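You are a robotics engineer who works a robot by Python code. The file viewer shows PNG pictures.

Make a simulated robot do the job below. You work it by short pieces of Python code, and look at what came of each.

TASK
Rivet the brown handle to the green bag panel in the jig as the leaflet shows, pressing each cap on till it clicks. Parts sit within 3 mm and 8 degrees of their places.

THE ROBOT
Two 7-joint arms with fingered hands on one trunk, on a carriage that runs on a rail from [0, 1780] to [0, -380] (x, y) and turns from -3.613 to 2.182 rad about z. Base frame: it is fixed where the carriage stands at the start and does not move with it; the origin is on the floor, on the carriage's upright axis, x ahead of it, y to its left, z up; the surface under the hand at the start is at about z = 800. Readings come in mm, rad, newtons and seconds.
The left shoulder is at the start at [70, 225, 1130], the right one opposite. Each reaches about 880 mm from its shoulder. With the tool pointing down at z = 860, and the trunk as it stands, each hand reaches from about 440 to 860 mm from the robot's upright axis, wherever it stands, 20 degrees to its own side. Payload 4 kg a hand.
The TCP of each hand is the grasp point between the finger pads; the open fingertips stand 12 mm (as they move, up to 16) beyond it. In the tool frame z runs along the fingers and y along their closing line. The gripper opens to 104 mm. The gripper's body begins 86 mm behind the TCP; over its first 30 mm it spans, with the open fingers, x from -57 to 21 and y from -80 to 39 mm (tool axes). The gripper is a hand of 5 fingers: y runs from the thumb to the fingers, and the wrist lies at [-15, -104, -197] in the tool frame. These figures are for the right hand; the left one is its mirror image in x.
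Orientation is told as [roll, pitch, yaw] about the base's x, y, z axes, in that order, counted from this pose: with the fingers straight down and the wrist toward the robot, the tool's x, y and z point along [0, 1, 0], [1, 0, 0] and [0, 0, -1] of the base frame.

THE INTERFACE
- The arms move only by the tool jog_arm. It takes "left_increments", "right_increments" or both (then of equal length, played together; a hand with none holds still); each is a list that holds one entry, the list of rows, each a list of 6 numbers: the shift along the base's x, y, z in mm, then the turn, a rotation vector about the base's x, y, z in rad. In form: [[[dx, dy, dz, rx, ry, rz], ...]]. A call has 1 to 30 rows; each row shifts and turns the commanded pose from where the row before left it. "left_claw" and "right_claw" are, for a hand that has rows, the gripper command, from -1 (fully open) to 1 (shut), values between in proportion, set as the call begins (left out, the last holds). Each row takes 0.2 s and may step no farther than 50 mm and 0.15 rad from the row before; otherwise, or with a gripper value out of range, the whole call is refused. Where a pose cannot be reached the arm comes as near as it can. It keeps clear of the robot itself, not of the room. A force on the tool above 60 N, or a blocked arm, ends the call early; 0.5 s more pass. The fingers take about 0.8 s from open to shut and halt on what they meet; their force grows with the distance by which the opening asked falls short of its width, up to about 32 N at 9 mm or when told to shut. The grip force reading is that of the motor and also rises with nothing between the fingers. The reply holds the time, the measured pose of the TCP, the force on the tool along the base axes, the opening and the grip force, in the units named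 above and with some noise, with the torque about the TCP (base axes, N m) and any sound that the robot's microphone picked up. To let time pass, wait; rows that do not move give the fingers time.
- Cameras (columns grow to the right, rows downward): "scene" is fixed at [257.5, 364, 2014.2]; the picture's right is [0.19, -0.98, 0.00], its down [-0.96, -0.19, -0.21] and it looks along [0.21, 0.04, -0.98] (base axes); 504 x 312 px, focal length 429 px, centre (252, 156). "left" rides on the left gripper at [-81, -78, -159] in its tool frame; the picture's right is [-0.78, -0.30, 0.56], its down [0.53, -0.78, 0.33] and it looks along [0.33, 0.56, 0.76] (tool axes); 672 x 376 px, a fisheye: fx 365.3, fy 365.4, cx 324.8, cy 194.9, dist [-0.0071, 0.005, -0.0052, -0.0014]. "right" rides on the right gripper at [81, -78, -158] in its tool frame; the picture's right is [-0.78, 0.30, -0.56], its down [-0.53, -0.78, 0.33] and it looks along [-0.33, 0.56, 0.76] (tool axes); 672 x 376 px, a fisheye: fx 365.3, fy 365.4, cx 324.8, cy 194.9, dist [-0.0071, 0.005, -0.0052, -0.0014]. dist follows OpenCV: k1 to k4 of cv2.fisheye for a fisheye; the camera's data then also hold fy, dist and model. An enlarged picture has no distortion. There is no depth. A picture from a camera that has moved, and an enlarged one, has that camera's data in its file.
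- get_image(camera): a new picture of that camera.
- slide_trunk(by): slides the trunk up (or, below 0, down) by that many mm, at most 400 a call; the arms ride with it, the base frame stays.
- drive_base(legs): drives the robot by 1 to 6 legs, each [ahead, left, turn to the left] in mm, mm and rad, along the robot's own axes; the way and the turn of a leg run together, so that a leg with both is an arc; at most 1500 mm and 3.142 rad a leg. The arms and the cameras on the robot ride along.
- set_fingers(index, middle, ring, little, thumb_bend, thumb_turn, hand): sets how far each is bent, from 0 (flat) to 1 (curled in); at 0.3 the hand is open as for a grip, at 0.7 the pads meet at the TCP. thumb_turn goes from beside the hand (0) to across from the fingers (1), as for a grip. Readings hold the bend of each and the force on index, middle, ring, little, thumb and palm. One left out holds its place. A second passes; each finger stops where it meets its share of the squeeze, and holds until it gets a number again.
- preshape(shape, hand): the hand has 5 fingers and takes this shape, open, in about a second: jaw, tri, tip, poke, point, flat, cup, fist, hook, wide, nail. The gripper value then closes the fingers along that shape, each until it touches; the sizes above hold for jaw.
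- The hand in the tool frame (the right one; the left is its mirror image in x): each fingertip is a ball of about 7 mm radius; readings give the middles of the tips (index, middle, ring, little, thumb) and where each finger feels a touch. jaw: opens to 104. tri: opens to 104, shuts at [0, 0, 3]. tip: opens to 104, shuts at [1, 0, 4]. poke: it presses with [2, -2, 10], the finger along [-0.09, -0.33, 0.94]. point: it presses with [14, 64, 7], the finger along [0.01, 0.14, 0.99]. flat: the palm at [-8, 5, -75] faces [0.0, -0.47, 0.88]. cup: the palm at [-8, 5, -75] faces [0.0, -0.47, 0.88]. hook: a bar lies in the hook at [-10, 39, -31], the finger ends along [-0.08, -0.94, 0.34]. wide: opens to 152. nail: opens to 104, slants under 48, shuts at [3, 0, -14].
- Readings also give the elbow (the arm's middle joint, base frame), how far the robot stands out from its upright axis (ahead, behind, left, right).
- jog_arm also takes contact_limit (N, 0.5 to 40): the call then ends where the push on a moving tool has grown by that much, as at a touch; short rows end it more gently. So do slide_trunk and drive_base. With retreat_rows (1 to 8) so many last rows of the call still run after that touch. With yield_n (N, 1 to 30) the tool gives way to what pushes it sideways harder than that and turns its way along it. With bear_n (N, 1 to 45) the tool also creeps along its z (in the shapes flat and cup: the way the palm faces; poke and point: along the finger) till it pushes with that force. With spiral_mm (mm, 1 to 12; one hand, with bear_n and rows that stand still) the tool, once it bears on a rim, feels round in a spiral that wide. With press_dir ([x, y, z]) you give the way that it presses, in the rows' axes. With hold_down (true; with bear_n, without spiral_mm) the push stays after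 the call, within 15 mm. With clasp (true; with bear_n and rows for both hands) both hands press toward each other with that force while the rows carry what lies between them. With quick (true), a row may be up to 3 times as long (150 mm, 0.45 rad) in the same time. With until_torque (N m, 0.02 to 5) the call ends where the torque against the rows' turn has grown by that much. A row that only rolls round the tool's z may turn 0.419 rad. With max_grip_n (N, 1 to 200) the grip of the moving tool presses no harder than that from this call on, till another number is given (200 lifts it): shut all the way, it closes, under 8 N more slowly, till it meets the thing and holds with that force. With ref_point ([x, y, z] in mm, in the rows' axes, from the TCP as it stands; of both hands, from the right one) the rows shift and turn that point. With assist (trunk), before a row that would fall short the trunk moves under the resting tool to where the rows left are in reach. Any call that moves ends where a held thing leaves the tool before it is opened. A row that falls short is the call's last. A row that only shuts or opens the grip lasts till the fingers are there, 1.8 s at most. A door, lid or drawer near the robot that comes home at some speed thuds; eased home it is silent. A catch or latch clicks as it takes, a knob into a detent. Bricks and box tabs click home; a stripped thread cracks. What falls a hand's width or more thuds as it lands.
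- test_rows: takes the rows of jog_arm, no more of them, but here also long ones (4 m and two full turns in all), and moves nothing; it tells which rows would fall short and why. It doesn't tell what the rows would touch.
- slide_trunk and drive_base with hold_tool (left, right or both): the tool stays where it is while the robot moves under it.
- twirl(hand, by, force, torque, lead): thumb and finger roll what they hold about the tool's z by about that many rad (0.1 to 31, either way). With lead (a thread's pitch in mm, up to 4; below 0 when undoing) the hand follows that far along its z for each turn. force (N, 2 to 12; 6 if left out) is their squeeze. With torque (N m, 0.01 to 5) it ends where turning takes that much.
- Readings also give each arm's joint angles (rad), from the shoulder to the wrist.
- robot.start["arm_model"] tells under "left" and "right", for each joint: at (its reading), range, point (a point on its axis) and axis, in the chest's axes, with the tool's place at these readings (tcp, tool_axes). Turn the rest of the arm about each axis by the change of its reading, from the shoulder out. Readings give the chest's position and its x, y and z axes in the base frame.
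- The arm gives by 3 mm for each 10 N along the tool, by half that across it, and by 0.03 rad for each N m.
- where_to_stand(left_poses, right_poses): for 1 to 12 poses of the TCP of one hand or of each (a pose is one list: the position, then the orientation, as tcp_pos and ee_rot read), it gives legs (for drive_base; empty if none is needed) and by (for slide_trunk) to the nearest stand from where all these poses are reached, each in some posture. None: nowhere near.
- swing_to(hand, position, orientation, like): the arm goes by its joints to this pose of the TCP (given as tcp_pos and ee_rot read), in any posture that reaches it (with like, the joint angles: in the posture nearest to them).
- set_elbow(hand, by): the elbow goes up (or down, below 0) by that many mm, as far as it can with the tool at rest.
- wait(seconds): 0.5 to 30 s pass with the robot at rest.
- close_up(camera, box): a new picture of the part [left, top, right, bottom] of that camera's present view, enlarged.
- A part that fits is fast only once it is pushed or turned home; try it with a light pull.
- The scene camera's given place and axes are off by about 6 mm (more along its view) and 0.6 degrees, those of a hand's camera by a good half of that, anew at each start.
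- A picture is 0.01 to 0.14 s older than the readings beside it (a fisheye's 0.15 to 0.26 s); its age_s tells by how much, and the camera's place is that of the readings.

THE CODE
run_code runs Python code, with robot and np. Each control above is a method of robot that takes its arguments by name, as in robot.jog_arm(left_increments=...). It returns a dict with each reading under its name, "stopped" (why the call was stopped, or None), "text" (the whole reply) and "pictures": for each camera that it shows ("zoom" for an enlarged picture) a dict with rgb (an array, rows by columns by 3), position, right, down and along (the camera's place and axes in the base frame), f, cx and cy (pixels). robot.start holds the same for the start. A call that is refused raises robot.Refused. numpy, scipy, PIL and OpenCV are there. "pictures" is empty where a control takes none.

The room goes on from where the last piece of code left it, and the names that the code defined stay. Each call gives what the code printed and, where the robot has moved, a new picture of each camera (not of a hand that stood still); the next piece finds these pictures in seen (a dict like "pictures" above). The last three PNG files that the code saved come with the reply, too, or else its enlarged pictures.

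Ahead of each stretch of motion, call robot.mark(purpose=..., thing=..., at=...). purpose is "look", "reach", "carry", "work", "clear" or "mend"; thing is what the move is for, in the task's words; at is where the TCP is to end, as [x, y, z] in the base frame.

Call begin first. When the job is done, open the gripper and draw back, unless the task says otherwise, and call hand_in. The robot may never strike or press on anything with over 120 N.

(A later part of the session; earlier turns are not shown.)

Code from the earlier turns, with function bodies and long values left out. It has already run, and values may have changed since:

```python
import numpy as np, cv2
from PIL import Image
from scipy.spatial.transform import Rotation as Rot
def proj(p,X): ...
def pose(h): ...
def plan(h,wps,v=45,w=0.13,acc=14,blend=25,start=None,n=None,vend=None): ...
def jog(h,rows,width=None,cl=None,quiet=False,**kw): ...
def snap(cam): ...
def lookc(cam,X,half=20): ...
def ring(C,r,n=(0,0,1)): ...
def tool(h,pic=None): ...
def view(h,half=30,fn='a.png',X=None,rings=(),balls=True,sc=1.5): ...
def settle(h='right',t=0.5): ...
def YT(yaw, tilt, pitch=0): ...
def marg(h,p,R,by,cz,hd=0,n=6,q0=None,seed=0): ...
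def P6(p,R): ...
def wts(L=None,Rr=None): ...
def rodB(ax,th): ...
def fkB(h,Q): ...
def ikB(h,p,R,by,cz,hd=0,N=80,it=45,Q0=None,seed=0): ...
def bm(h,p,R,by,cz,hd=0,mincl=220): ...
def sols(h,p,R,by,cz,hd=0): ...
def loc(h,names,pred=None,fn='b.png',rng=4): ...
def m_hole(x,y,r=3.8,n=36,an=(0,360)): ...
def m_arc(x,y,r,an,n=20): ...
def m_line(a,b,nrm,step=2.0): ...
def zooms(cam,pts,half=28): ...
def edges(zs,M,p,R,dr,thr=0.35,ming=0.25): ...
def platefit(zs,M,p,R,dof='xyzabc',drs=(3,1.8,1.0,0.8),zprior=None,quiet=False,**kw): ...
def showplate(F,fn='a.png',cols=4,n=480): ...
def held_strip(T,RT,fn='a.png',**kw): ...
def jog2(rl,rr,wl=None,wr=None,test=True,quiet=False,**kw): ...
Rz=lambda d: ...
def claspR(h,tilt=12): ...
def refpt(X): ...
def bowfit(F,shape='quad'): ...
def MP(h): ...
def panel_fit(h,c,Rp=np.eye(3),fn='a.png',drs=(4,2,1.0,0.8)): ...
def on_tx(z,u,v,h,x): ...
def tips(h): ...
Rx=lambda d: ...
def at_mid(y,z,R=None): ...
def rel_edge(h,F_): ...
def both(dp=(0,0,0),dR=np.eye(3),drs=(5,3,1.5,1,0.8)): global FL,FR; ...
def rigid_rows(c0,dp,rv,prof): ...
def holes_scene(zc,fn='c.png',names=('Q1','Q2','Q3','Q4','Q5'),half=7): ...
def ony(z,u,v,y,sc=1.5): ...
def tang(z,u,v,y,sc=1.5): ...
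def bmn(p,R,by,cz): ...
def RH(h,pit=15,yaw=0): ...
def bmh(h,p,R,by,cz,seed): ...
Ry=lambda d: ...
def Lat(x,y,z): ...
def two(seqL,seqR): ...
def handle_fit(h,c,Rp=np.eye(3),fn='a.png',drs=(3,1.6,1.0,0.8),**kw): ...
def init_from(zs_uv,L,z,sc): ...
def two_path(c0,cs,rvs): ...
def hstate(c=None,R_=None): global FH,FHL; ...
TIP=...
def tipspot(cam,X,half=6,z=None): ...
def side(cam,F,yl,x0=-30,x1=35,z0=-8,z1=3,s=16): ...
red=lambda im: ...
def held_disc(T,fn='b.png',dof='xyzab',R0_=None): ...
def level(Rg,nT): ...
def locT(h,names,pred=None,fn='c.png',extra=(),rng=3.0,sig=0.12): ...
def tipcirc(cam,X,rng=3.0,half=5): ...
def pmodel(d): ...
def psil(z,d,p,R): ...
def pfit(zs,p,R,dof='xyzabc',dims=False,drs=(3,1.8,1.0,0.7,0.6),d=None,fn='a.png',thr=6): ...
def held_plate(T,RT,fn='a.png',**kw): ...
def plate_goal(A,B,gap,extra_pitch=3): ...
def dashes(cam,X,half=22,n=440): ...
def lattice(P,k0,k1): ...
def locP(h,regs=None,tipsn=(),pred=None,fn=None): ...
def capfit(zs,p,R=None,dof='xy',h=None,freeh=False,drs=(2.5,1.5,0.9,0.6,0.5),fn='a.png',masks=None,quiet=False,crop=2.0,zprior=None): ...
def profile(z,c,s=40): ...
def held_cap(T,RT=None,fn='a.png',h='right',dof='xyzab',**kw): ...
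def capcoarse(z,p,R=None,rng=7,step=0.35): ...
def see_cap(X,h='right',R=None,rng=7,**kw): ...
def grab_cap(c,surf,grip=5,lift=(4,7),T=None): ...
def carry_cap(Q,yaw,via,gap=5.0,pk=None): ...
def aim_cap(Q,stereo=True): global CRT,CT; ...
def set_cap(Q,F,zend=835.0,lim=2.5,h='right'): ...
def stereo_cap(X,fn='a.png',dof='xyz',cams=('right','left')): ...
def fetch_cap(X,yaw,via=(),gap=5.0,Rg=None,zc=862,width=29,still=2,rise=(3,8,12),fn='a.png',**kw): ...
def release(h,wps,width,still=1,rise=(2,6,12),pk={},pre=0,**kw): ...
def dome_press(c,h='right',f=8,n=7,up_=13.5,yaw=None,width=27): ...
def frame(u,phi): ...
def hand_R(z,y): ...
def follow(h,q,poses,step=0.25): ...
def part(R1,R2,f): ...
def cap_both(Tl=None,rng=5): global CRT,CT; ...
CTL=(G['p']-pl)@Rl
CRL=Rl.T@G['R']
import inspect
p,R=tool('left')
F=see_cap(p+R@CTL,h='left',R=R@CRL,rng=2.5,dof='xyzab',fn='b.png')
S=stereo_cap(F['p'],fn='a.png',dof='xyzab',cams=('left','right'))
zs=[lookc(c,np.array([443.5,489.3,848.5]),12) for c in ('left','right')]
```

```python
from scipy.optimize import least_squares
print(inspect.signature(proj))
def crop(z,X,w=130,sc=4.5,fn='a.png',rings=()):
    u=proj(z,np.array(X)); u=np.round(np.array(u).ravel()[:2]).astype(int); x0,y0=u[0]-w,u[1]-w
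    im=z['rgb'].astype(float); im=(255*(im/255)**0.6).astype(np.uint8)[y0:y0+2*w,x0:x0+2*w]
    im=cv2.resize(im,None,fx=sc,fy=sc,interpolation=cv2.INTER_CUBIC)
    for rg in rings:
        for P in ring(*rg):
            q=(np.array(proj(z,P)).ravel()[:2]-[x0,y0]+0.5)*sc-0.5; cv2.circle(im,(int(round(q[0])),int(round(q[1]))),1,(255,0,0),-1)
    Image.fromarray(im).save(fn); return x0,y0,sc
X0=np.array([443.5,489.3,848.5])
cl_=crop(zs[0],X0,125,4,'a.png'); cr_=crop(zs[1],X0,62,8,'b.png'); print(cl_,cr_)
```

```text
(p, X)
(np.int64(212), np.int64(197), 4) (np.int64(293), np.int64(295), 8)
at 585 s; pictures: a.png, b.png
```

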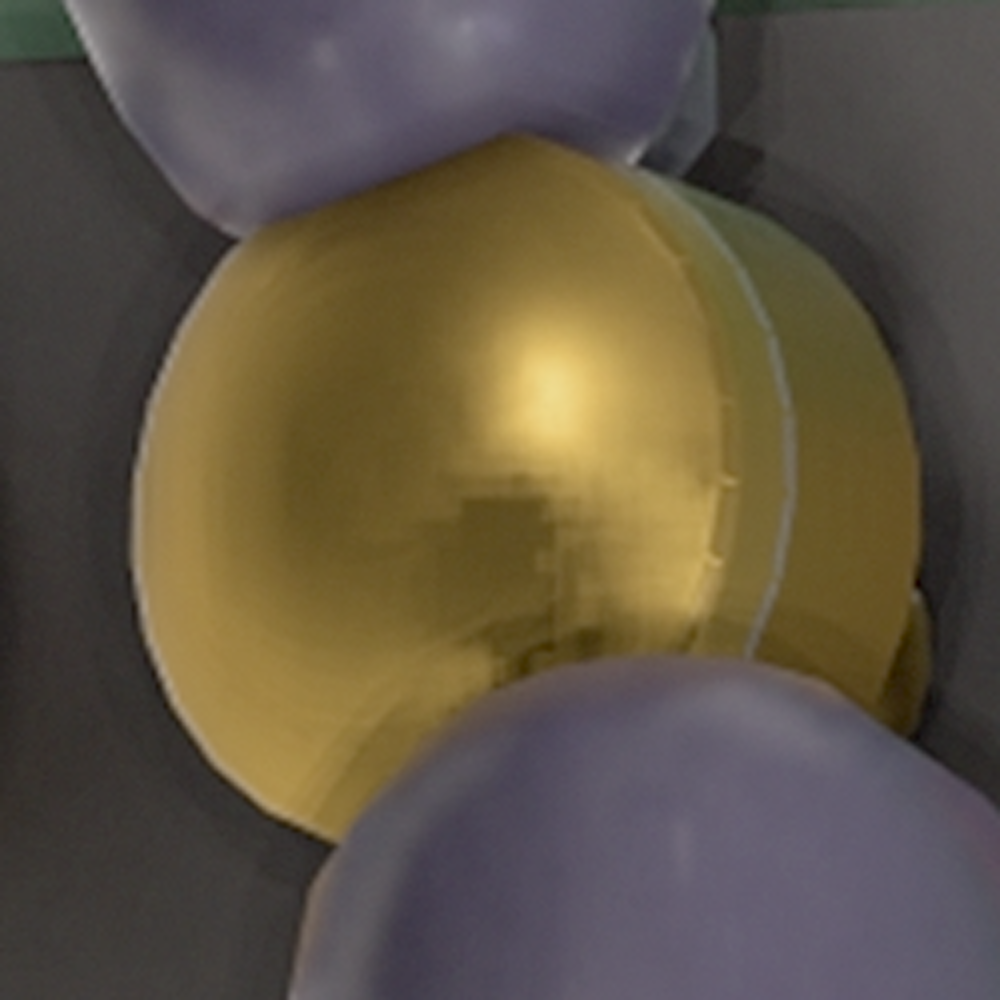

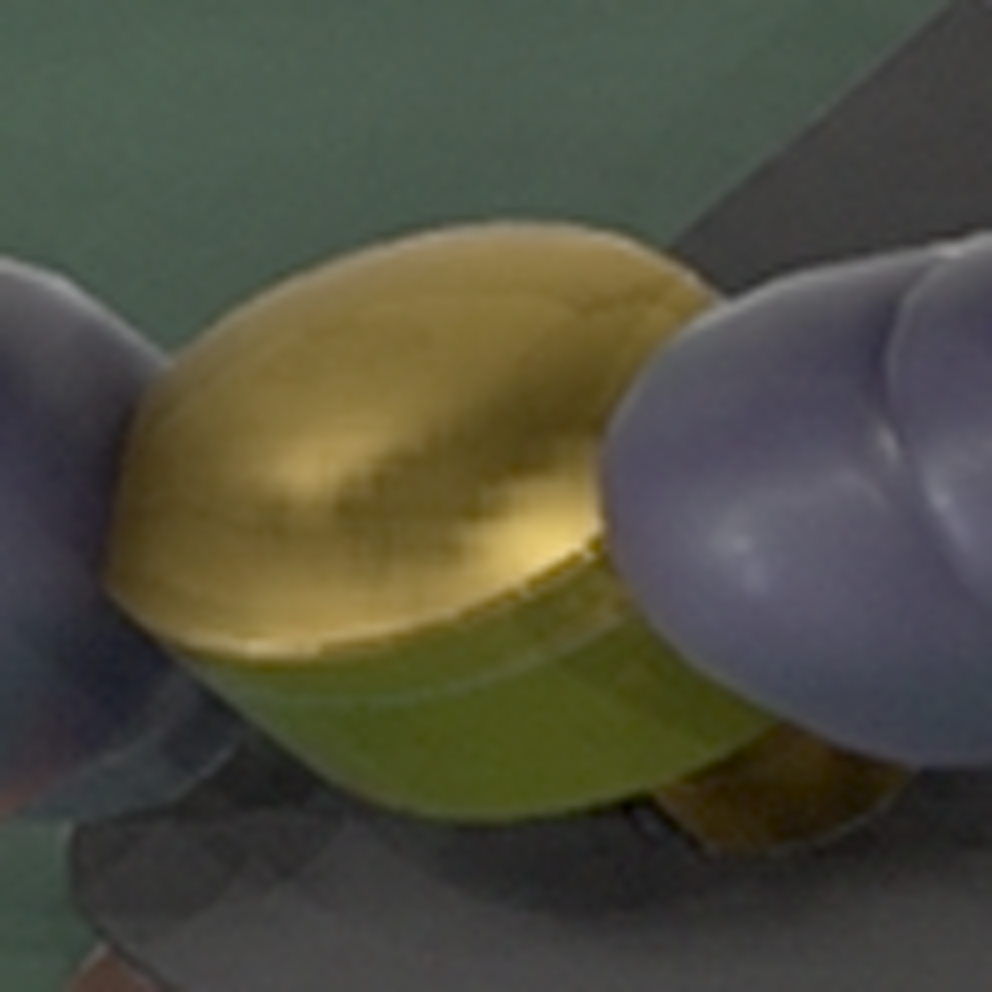

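```python
L={'top':[(640,208),(690,275),(718,370),(724,450),(715,560),(698,625),(240,242),(185,315),(150,410),(133,510),(140,590),(170,670),(215,760),(270,808),(330,838)],
'seam':[(650,178),(700,222),(745,280),(778,370),(791,450),(786,530),(770,600),(750,655)],
'bot':[(760,215),(830,268),(880,340),(910,420),(921,500),(915,590),(895,660),(878,708)]}
Rr_={'top':[(160,637),(220,655),(290,657),(370,645),(450,618),(530,582),(595,545),(170,362),(230,313),(640,241),(710,288)],
'seam':[(250,692),(330,703),(400,700),(480,682),(560,652),(620,620)],
'bot':[(370,806),(440,821),(510,821),(580,811),(650,793),(720,758),(780,720)]}
def res(x,fix=None):
    c=x[:3]; n=np.array([np.tan(x[3]),np.tan(x[4]),1]); n/=np.linalg.norm(n)
    a=np.cross(n,[1,0,0]);a/=np.linalg.norm(a);b=np.cross(n,a); th=np.linspace(0,2*np.pi,1441)
    out=[]
    for z,cr,D in((zs[0],cl_,L),(zs[1],cr_,Rr_)):
        dist=np.linalg.norm(c-z['position'])
        for k,(r_,h_) in {'top':(7.73,x[6]),'seam':(8,x[5]),'bot':(8,0)}.items():
            P=c+n*h_+r_*(np.outer(np.cos(th),a)+np.outer(np.sin(th),b)); d=P-z['position']
            u=np.c_[z['cx']+z['f']*(d@z['right'])/(d@z['along']),z['cy']+z['f']*(d@z['down'])/(d@z['along'])]
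            for q in D[k]:
                q=(np.array(q)+0.5)/cr[2]-0.5+cr[:2]; j=np.linalg.norm(u-q,axis=1).argmin(); j=min(j,len(u)-2); t=u[j+1]-u[j]; t/=np.linalg.norm(t)
                e=q-u[j]; out.append((t[0]*e[1]-t[1]*e[0])*dist/z['f'])
    out.append((x[6]-7.25)*0.5)
    return np.array(out)
print(proj(zs[0],X0), (lambda d,z:(z['cx']+z['f']*(d@z['right'])/(d@z['along']),z['cy']+z['f']*(d@z['down'])/(d@z['along'])))(X0-zs[0]['position'],zs[0]))
s=least_squares(res,[443.5,489.1,844.5,0,0,5,7.25],x_scale=[1,1,1,.05,.05,1,1],diff_step=None,loss='soft_l1',f_scale=0.15)
print(s.x[:3],np.degrees(s.x[3:5]),s.x[5:],np.round(s.fun,2))
n=np.array([np.tan(s.x[3]),np.tan(s.x[4]),1]); n/=np.linalg.norm(n)
rg=[(s.x[:3],8,n),(s.x[:3]+n*s.x[5],8,n),(s.x[:3]+n*s.x[6],7.73,n)]
crop(zs[0],X0,125,4,'a.png',rg); crop(zs[1],X0,62,8,'b.png',rg)
```

```text
[336.74 321.75] (np.float64(336.7413460091038), np.float64(321.7487776805775))
[443.54 489.1  843.99] [-2.26  4.94] [5.59 7.68] [-0.06 -0.03 -0.15 -0.19 -0.07  0.05 -0.    0.07 -0.02 -0.   -0.08 -0.27 -0.08 -0.08 -0.03 -0.06 -0.11 -0.06 -0.1  -0.06 -0.07 -0.07 -0.05 -0.05 -0.08 -0.11
 -0.09 -0.08 -0.05 -0.08  0.    0.43  0.42  0.29  0.13 -0.1  -0.17 -0.07 -0.    0.07  0.05  0.25 -0.01  0.02  0.08  0.05  0.04  0.02  0.2   0.14  0.1   0.09
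  0.16 -0.03 -0.11  0.22]
at 585 s; pictures: a.png, b.png
```

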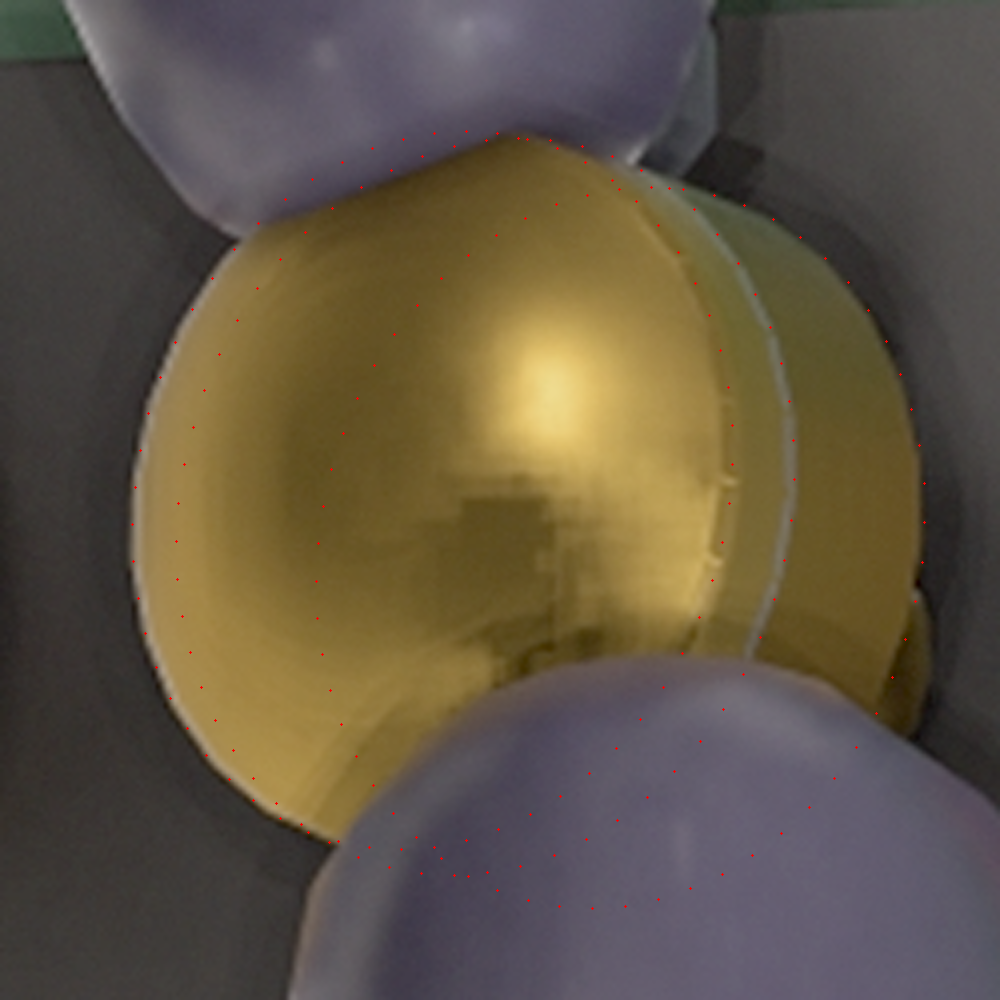

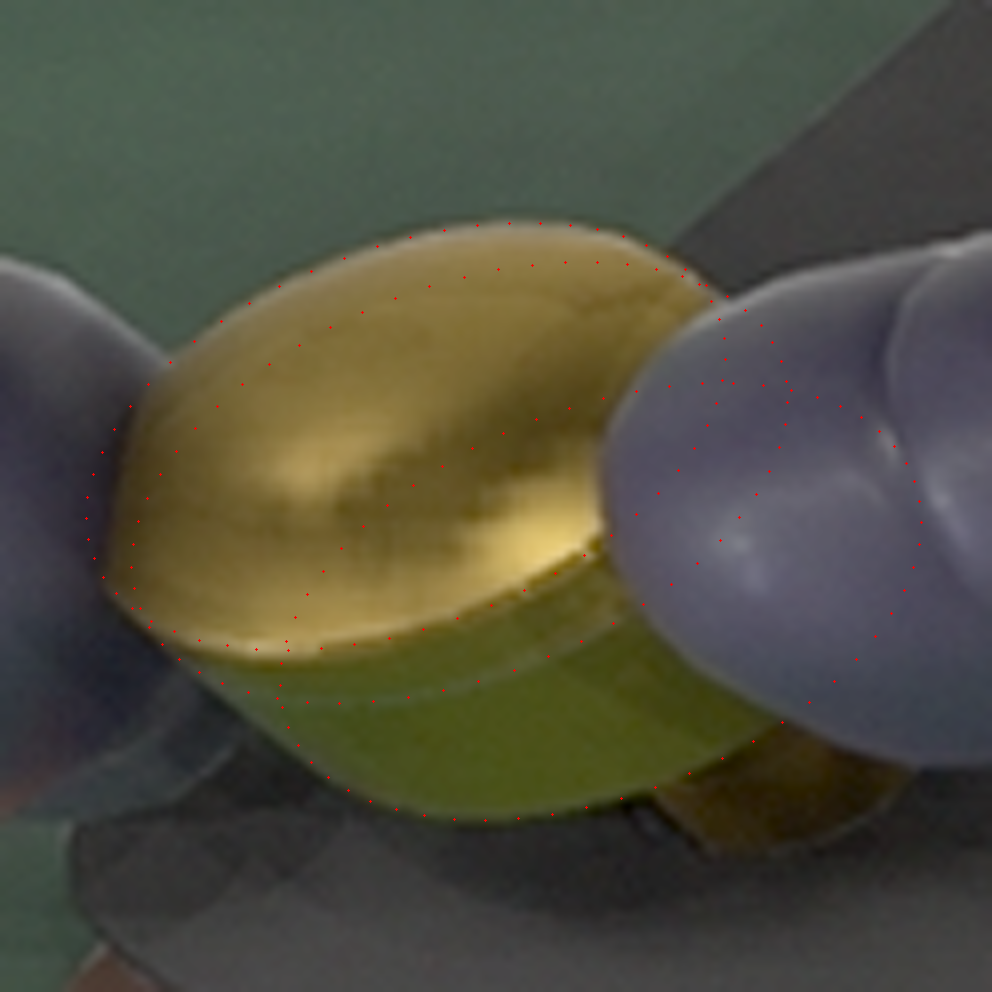

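```python
nn=np.array([np.tan(np.radians(-2.2)),np.tan(np.radians(4.6)),1]); nn/=np.linalg.norm(nn)
S2={'p':np.array([443.52,489.1,844.2]),'R':Rot.from_rotvec(np.cross([0,0,1.],nn)).as_matrix()}
p,R=tool('left'); CTL=(S2['p']-p)@R; CRL=R.T@S2['R']
robot.mark(purpose='carry',thing='cap',at=[float(x) for x in p+[0.2,0.5,-8]])
r=set_cap('Q2',S2,zend=835.0,h='left')
p,R=locP('left'); locP('right'); print('pred',p+R@CTL,(R@CRL)[:,2])
S=stereo_cap(p+R@CTL,fn='a.png',dof='xyzab',cams=('left','right')); print(S['p']-TIP['Q2'])
```

```text
left t 587.0 p [445.9, 490.1, 830.0] rpy [-0.021, 0.039, -1.085] F [0.4, 0.6, 1.3] w 11.0 g 5.3 ff [5.4, 0.0, 0.0, 0.1, 4.6, 0.0] idx [ -4.1  11.8 -14.1] th [ -2.5 -14.2 -14.8] stop stopped in row 8 (left hand): the force on the tool changed by as much as was asked; the commanded pose now lies on the row's line, as far along as the tool got
   > left_touch: [[-2.7, 8.4, -12.7], -, -, -, [-2.1, -9.5, -16.0]]
   > left joints allow a turn about the tool's z of: [0.0, -2.618]
   > stopped in row 8 (left hand): the force on the tool changed by as much as was asked; the commanded pose now lies on the row's line, as far along as the tool got
[492, 330] 5 [ 0.39 -0.17] | [470, 296] 5 [ 0.07 -0.12] | [337, 500] 5 [-0.09 -0.83] | [336, 430] 4 [-0.03 -1.05] | [335, 360] 5 [ 0.08 -1.2 ] | 
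loc left [444.82 490.42 829.06] [ -1.1    2.2  -62.34] res max 0.23 med 0.11 n 24
[470, 564] 2 [-0.59  0.24] | [494, 430] 5 [ 0.09 -0.27] | [492, 330] 5 [ 0.31 -0.19] | [470, 296] 5 [ 0.05 -0.19] | [420, 297] 5 [ 0.02 -0.31] | [365, 298] 5 [-0.08 -0.42] | [336, 430] 4 [-0.51 -0.1 ] | [335, 360] 5 [-0.29 -0.28] | 
loc right [429.14 244.89 911.23] [24.95 -0.12 -0.23] res max 0.33 med 0.12 n 36
pred [443.82 489.84 836.95] [ 0. -0.  1.]
cap [443.87 489.68 837.28] tilt [-0.88  2.04] h 7.25 inl 0.49 n 172
[ 0.16  0.11 -3.12]
at 588 s; pictures: scene, left, a.png
```

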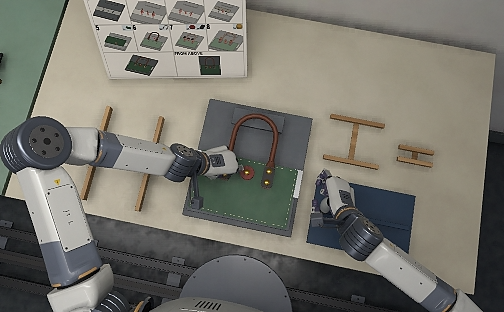

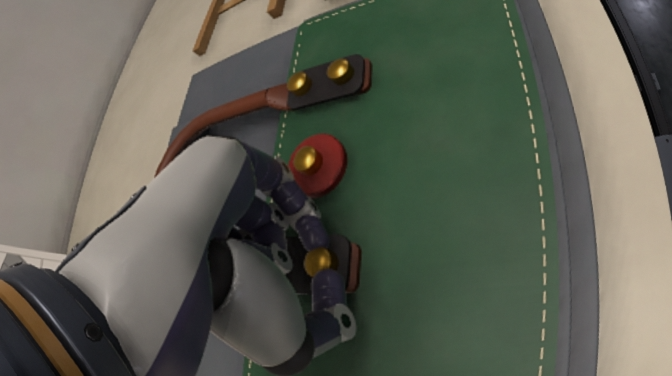

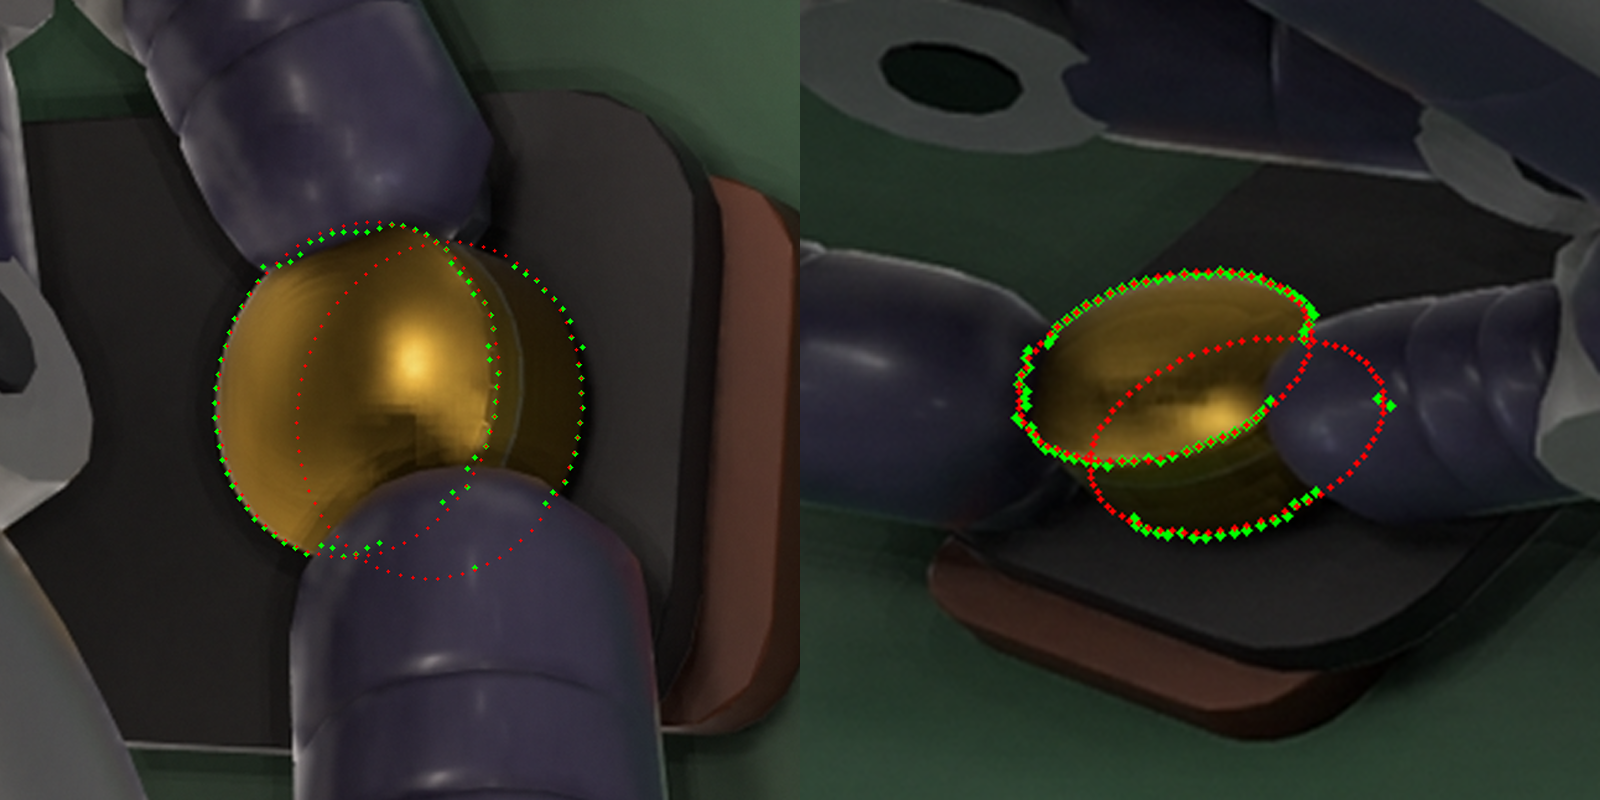

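```python
robot.mark(purpose='work',thing='cap',at=[float(x) for x in p+[0,0,8]])
r=dome_press([443.8,489.6,837.1],h='left')
print([l for l in r['text'].split('\n') if 'heard' in l])
snap('left');snap('right')
view('left',half=20,fn='a.png',X=TIP['Q2']+[0,0,2],balls=False); view('right',half=20,fn='b.png',X=TIP['Q2']+[0,0,2],balls=False)
```

```text
left t 592.7 p [450.0, 487.8, 837.1] rpy [-0.001, 0.0, -1.083] F [-0.8, 0.2, 7.5] w 0.0 g 5.6 ff [0.0, 0.0, 0.0, 0.0, 0.0, 0.0] idx [ -5.1   2.6 -14.5] th [ -2.5  -7.  -16.1] stop None
   > left_mean force: [0.23, -0.02, 4.79]
   > right_mean force: [0.13, -0.12, -0.09]
   > left joints allow a turn about the tool's z of: [0.0, -2.443]
   > heard: snap
['heard: snap']
at 593 s; pictures: scene, left, a.png, b.png
```

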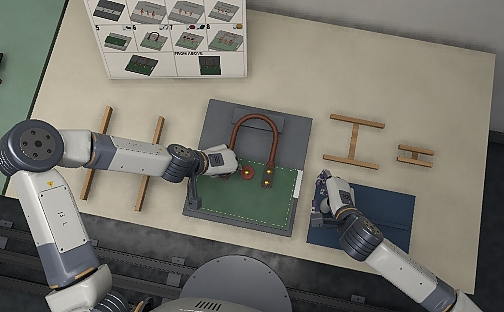

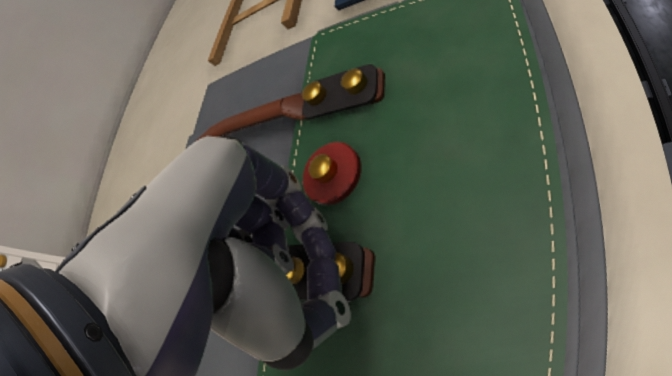

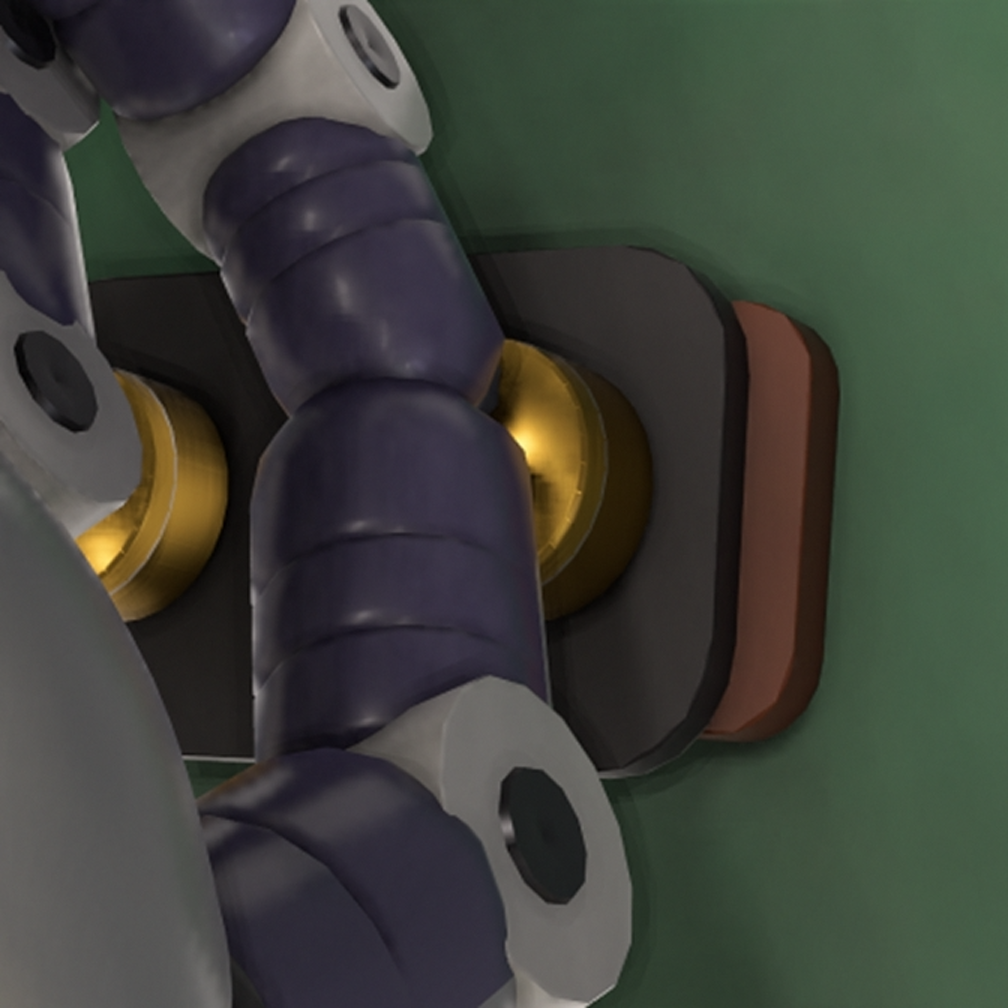

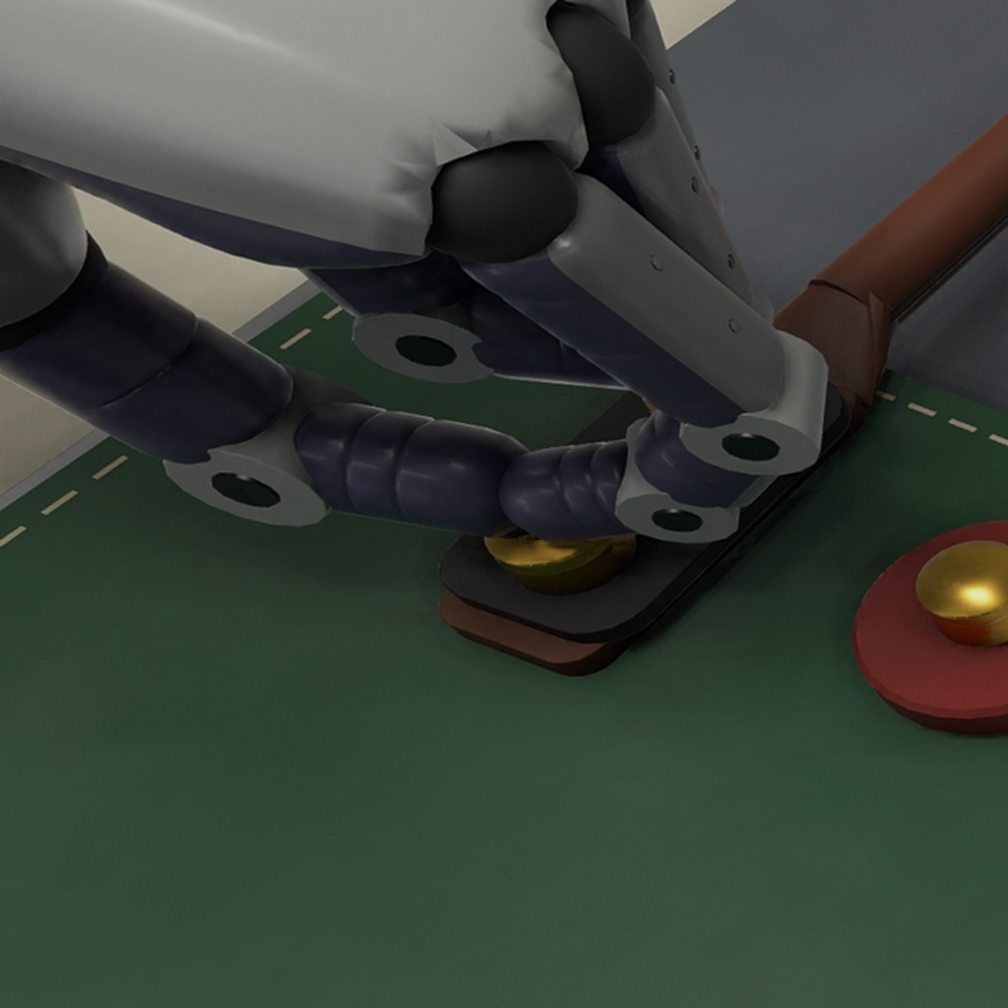

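```python
p,R=pose('left'); Rp=YT(-25,-25); pp=np.array([425,660,935.])
robot.mark(purpose='clear',thing='cap',at=[float(x) for x in pp])
jog('left',[[0,0,8,0,0,0],[0,1,10,0,0,0],[-1,4,14,0,0,0],[-1,8,14,0,0,0]],width=30,quiet=True)
rl=plan('left',[(pp,Rp)],v=34,acc=8)
pr,Rr=pose('right'); rr=plan('right',[(np.array([425,215,935.]),Rr)],n=len(rl))
r=jog2(rl,rr,wl=104,wr=104); settle('left'); snap('right'); snap('scene')
locP('left'); locP('right')
for q in ['Q1','Q2','Q3','Q4','Q5']:
    X=np.r_[TIP[q][:2],835.7]; S=stereo_cap(X,fn='x.png',dof='xyzab',cams=('left','right')); print(q,np.round(S['p']-TIP[q],2))
view('left',half=110,fn='a.png',X=np.array([480,430,835.]),balls=False); view('right',half=110,fn='b.png',X=np.array([480,430,835.]),balls=False)
z=robot.close_up(camera='scene',box=[165,85,335,245])['pictures']['zoom']; Image.fromarray(z['rgb']).resize((1008,int(1008*z['rgb'].shape[0]/z['rgb'].shape[1]))).save('c.png')
```

```text
left t 596.4 p [424.9, 660.5, 936.5] rpy [-0.432, -0.001, -0.439] F [-0.5, -0.6, -0.3] w 95.3 g 0.0 ff [0.0, 0.0, 0.0, 0.0, 0.0, 0.1] idx [ 0.3 57.7  1.7] th [  0.3 -58.2   1.9] stop None
right t 596.4 p [425.7, 214.3, 935.5] rpy [0.434, -0.004, -0.004] F [-0.7, 0.8, 0.0] w 102.4 g 0.0 ff [0.0, 0.0, 0.0, 0.0, 0.1, 0.0] idx [ 0.7 57.9  2.3] th [ -0.3 -60.2   2.2] stop None
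   > left joints allow a turn about the tool's z of: [3.142, -3.142]
   > right joints allow a turn about the tool's z of: [1.745, -0.524]
[470, 564] 5 [-0.78 -1.38] | [420, 565] 5 [-0.79 -1.77] | [365, 566] 4 [-0.83 -2.08] | [496, 530] 4 [-0.16 -1.42] | [494, 430] 5 [-0.02 -1.23] | [492, 330] 4 [ 0.09 -0.96] | [470, 296] 6 [-0.02 -1.19] | [420, 297] 5 [ 0.03 -1.86] | [365, 298] 5 [-0.07 -2.47] | [337, 500] 4 [-0.7  -2.47] | [336, 430] 5 [-0.5  -2.56] | [335, 360] 5 [-0.31 -2.68] | 
loc left [424.6  661.64 935.12] [-24.87  -0.29 -25.44] res max 0.28 med 0.16 n 57
[470, 564] 4 [-0.18 -0.08] | [496, 530] 5 [ 0.19 -0.56] | [494, 430] 5 [ 0.17 -0.35] | [492, 330] 5 [ 0.11 -0.2 ] | [470, 296] 7 [-0.17 -0.27] | [420, 297] 5 [-0.25 -0.21] | [365, 298] 5 [-0.33 -0.01] | [336, 430] 5 [-0.3   0.18] | [335, 360] 5 [-0.33  0.1 ] | 
loc right [424.39 215.31 934.63] [24.96 -0.09 -0.21] res max 0.37 med 0.14 n 46
cap [475.48 489.8  836.59] tilt [ 1.05 -0.35] h 7.25 inl 0.61 n 204
Q1 [-0.23  0.21 -3.81]
cap [443.56 489.27 836.62] tilt [ 0.56 -0.81] h 7.25 inl 0.63 n 205
Q2 [-0.15 -0.31 -3.78]
cap [459.75 429.37 836.5 ] tilt [-0.58  0.42] h 7.25 inl 0.54 n 204
Q3 [ 0.71 -0.27 -3.9 ]
cap [474.62 369.56 836.45] tilt [-0.54  0.25] h 7.25 inl 0.73 n 205
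Q4 [ 0.03 -0.17 -3.95]
cap [442.69 369.86 836.51] tilt [-0.07  0.01] h 7.25 inl 0.68 n 204
Q5 [ 0.   -0.25 -3.89]
at 611 s; pictures: scene, right, left, a.png, b.png, c.png
```

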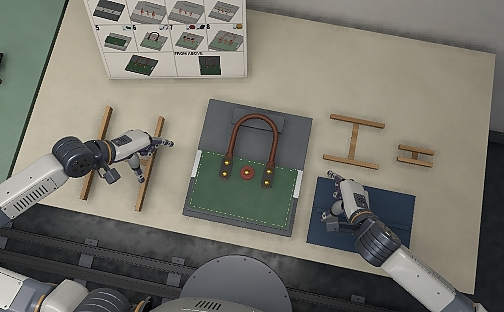

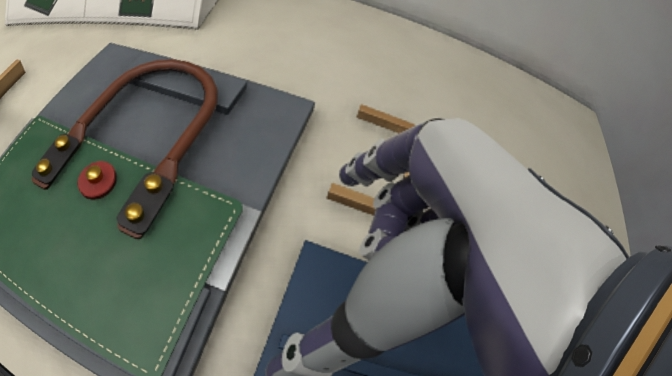

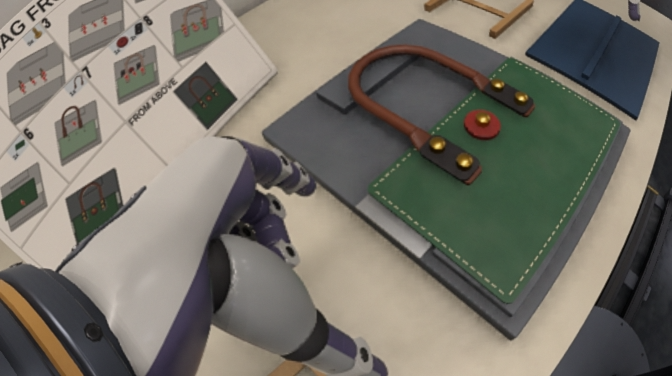

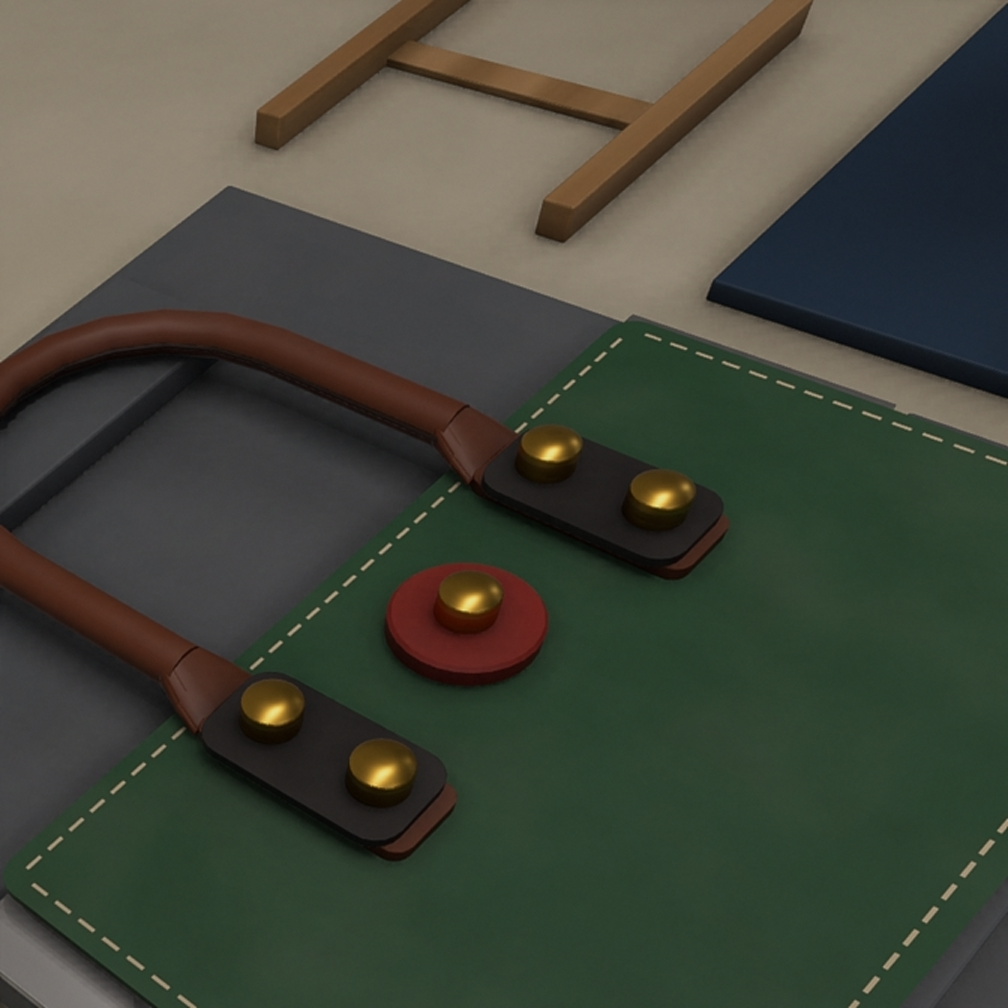

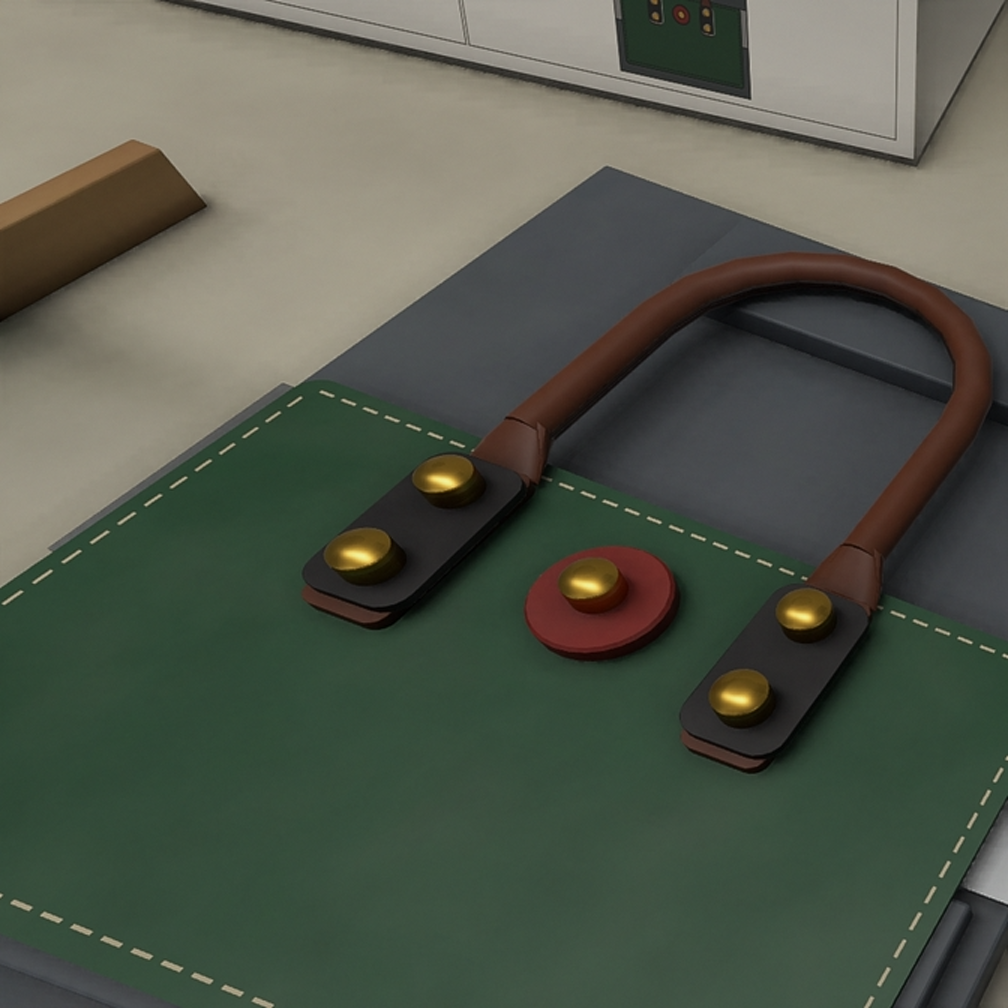

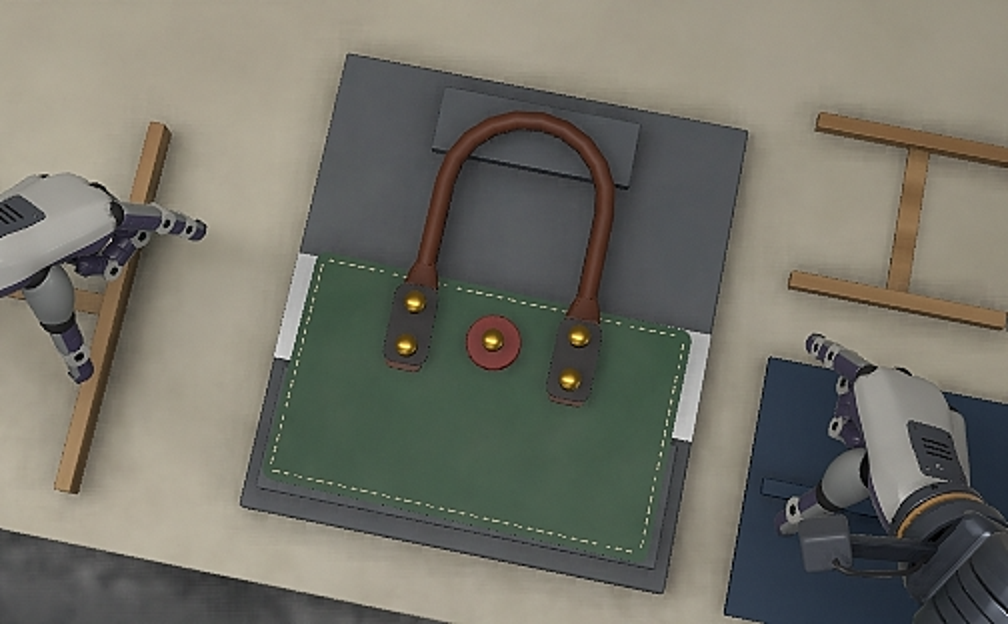

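```python
z=robot.close_up(camera='left',box=[0,0,280,250])['pictures']['zoom']; im=Image.fromarray(z['rgb']); im.resize((int(im.width*1.7),int(im.height*1.7)),Image.BICUBIC).save('a.png')
z=robot.close_up(camera='scene',box=[85,0,255,85])['pictures']['zoom']; im=Image.fromarray(z['rgb']); im.resize((int(im.width*2.4),int(im.height*2.4)),Image.BICUBIC).save('b.png')
```

```text
at 614 s; pictures: a.png, b.png
```

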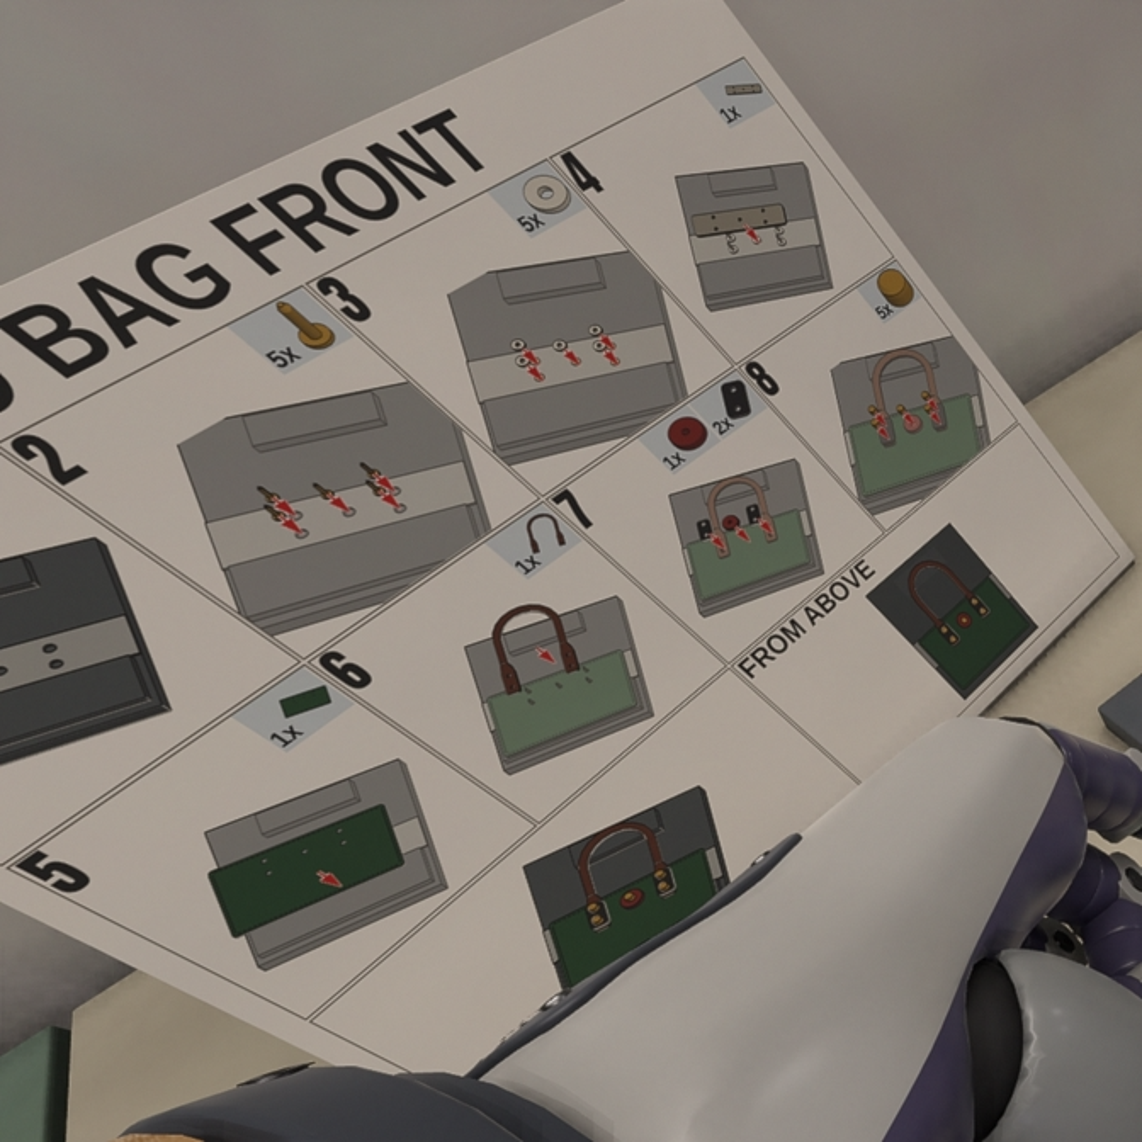

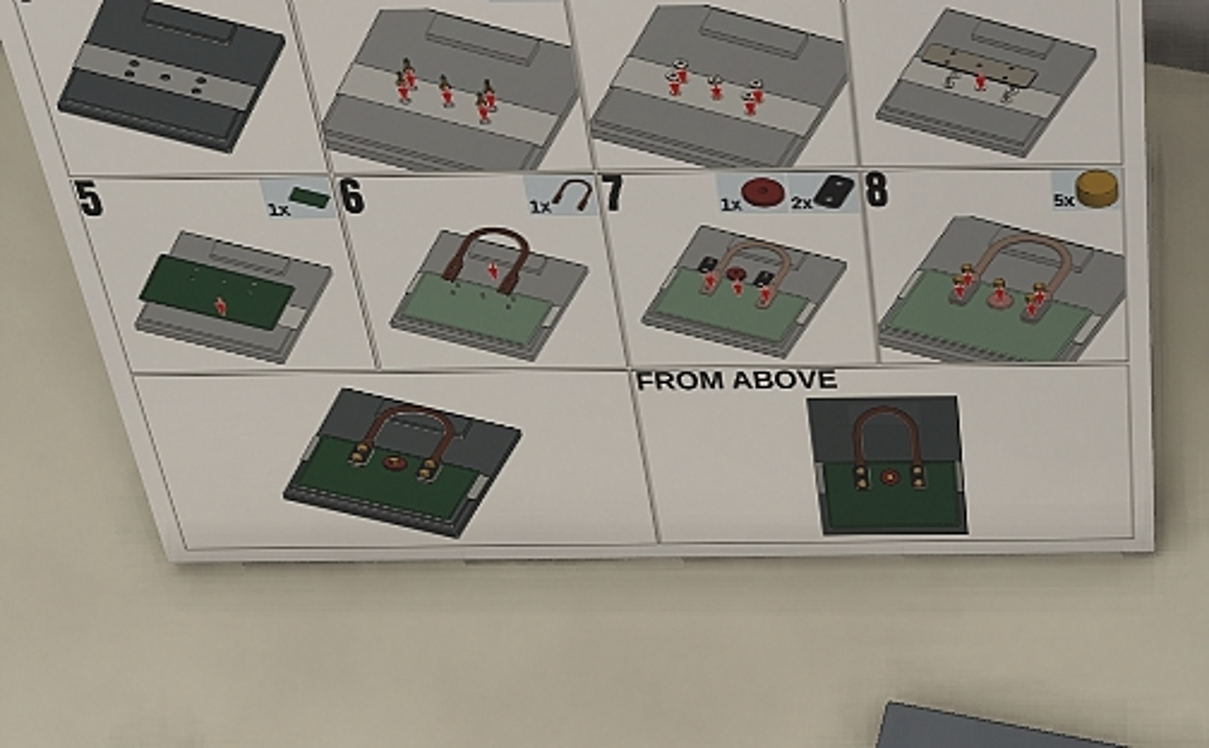

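Request:
hand_in()

```text
Handed in.
```

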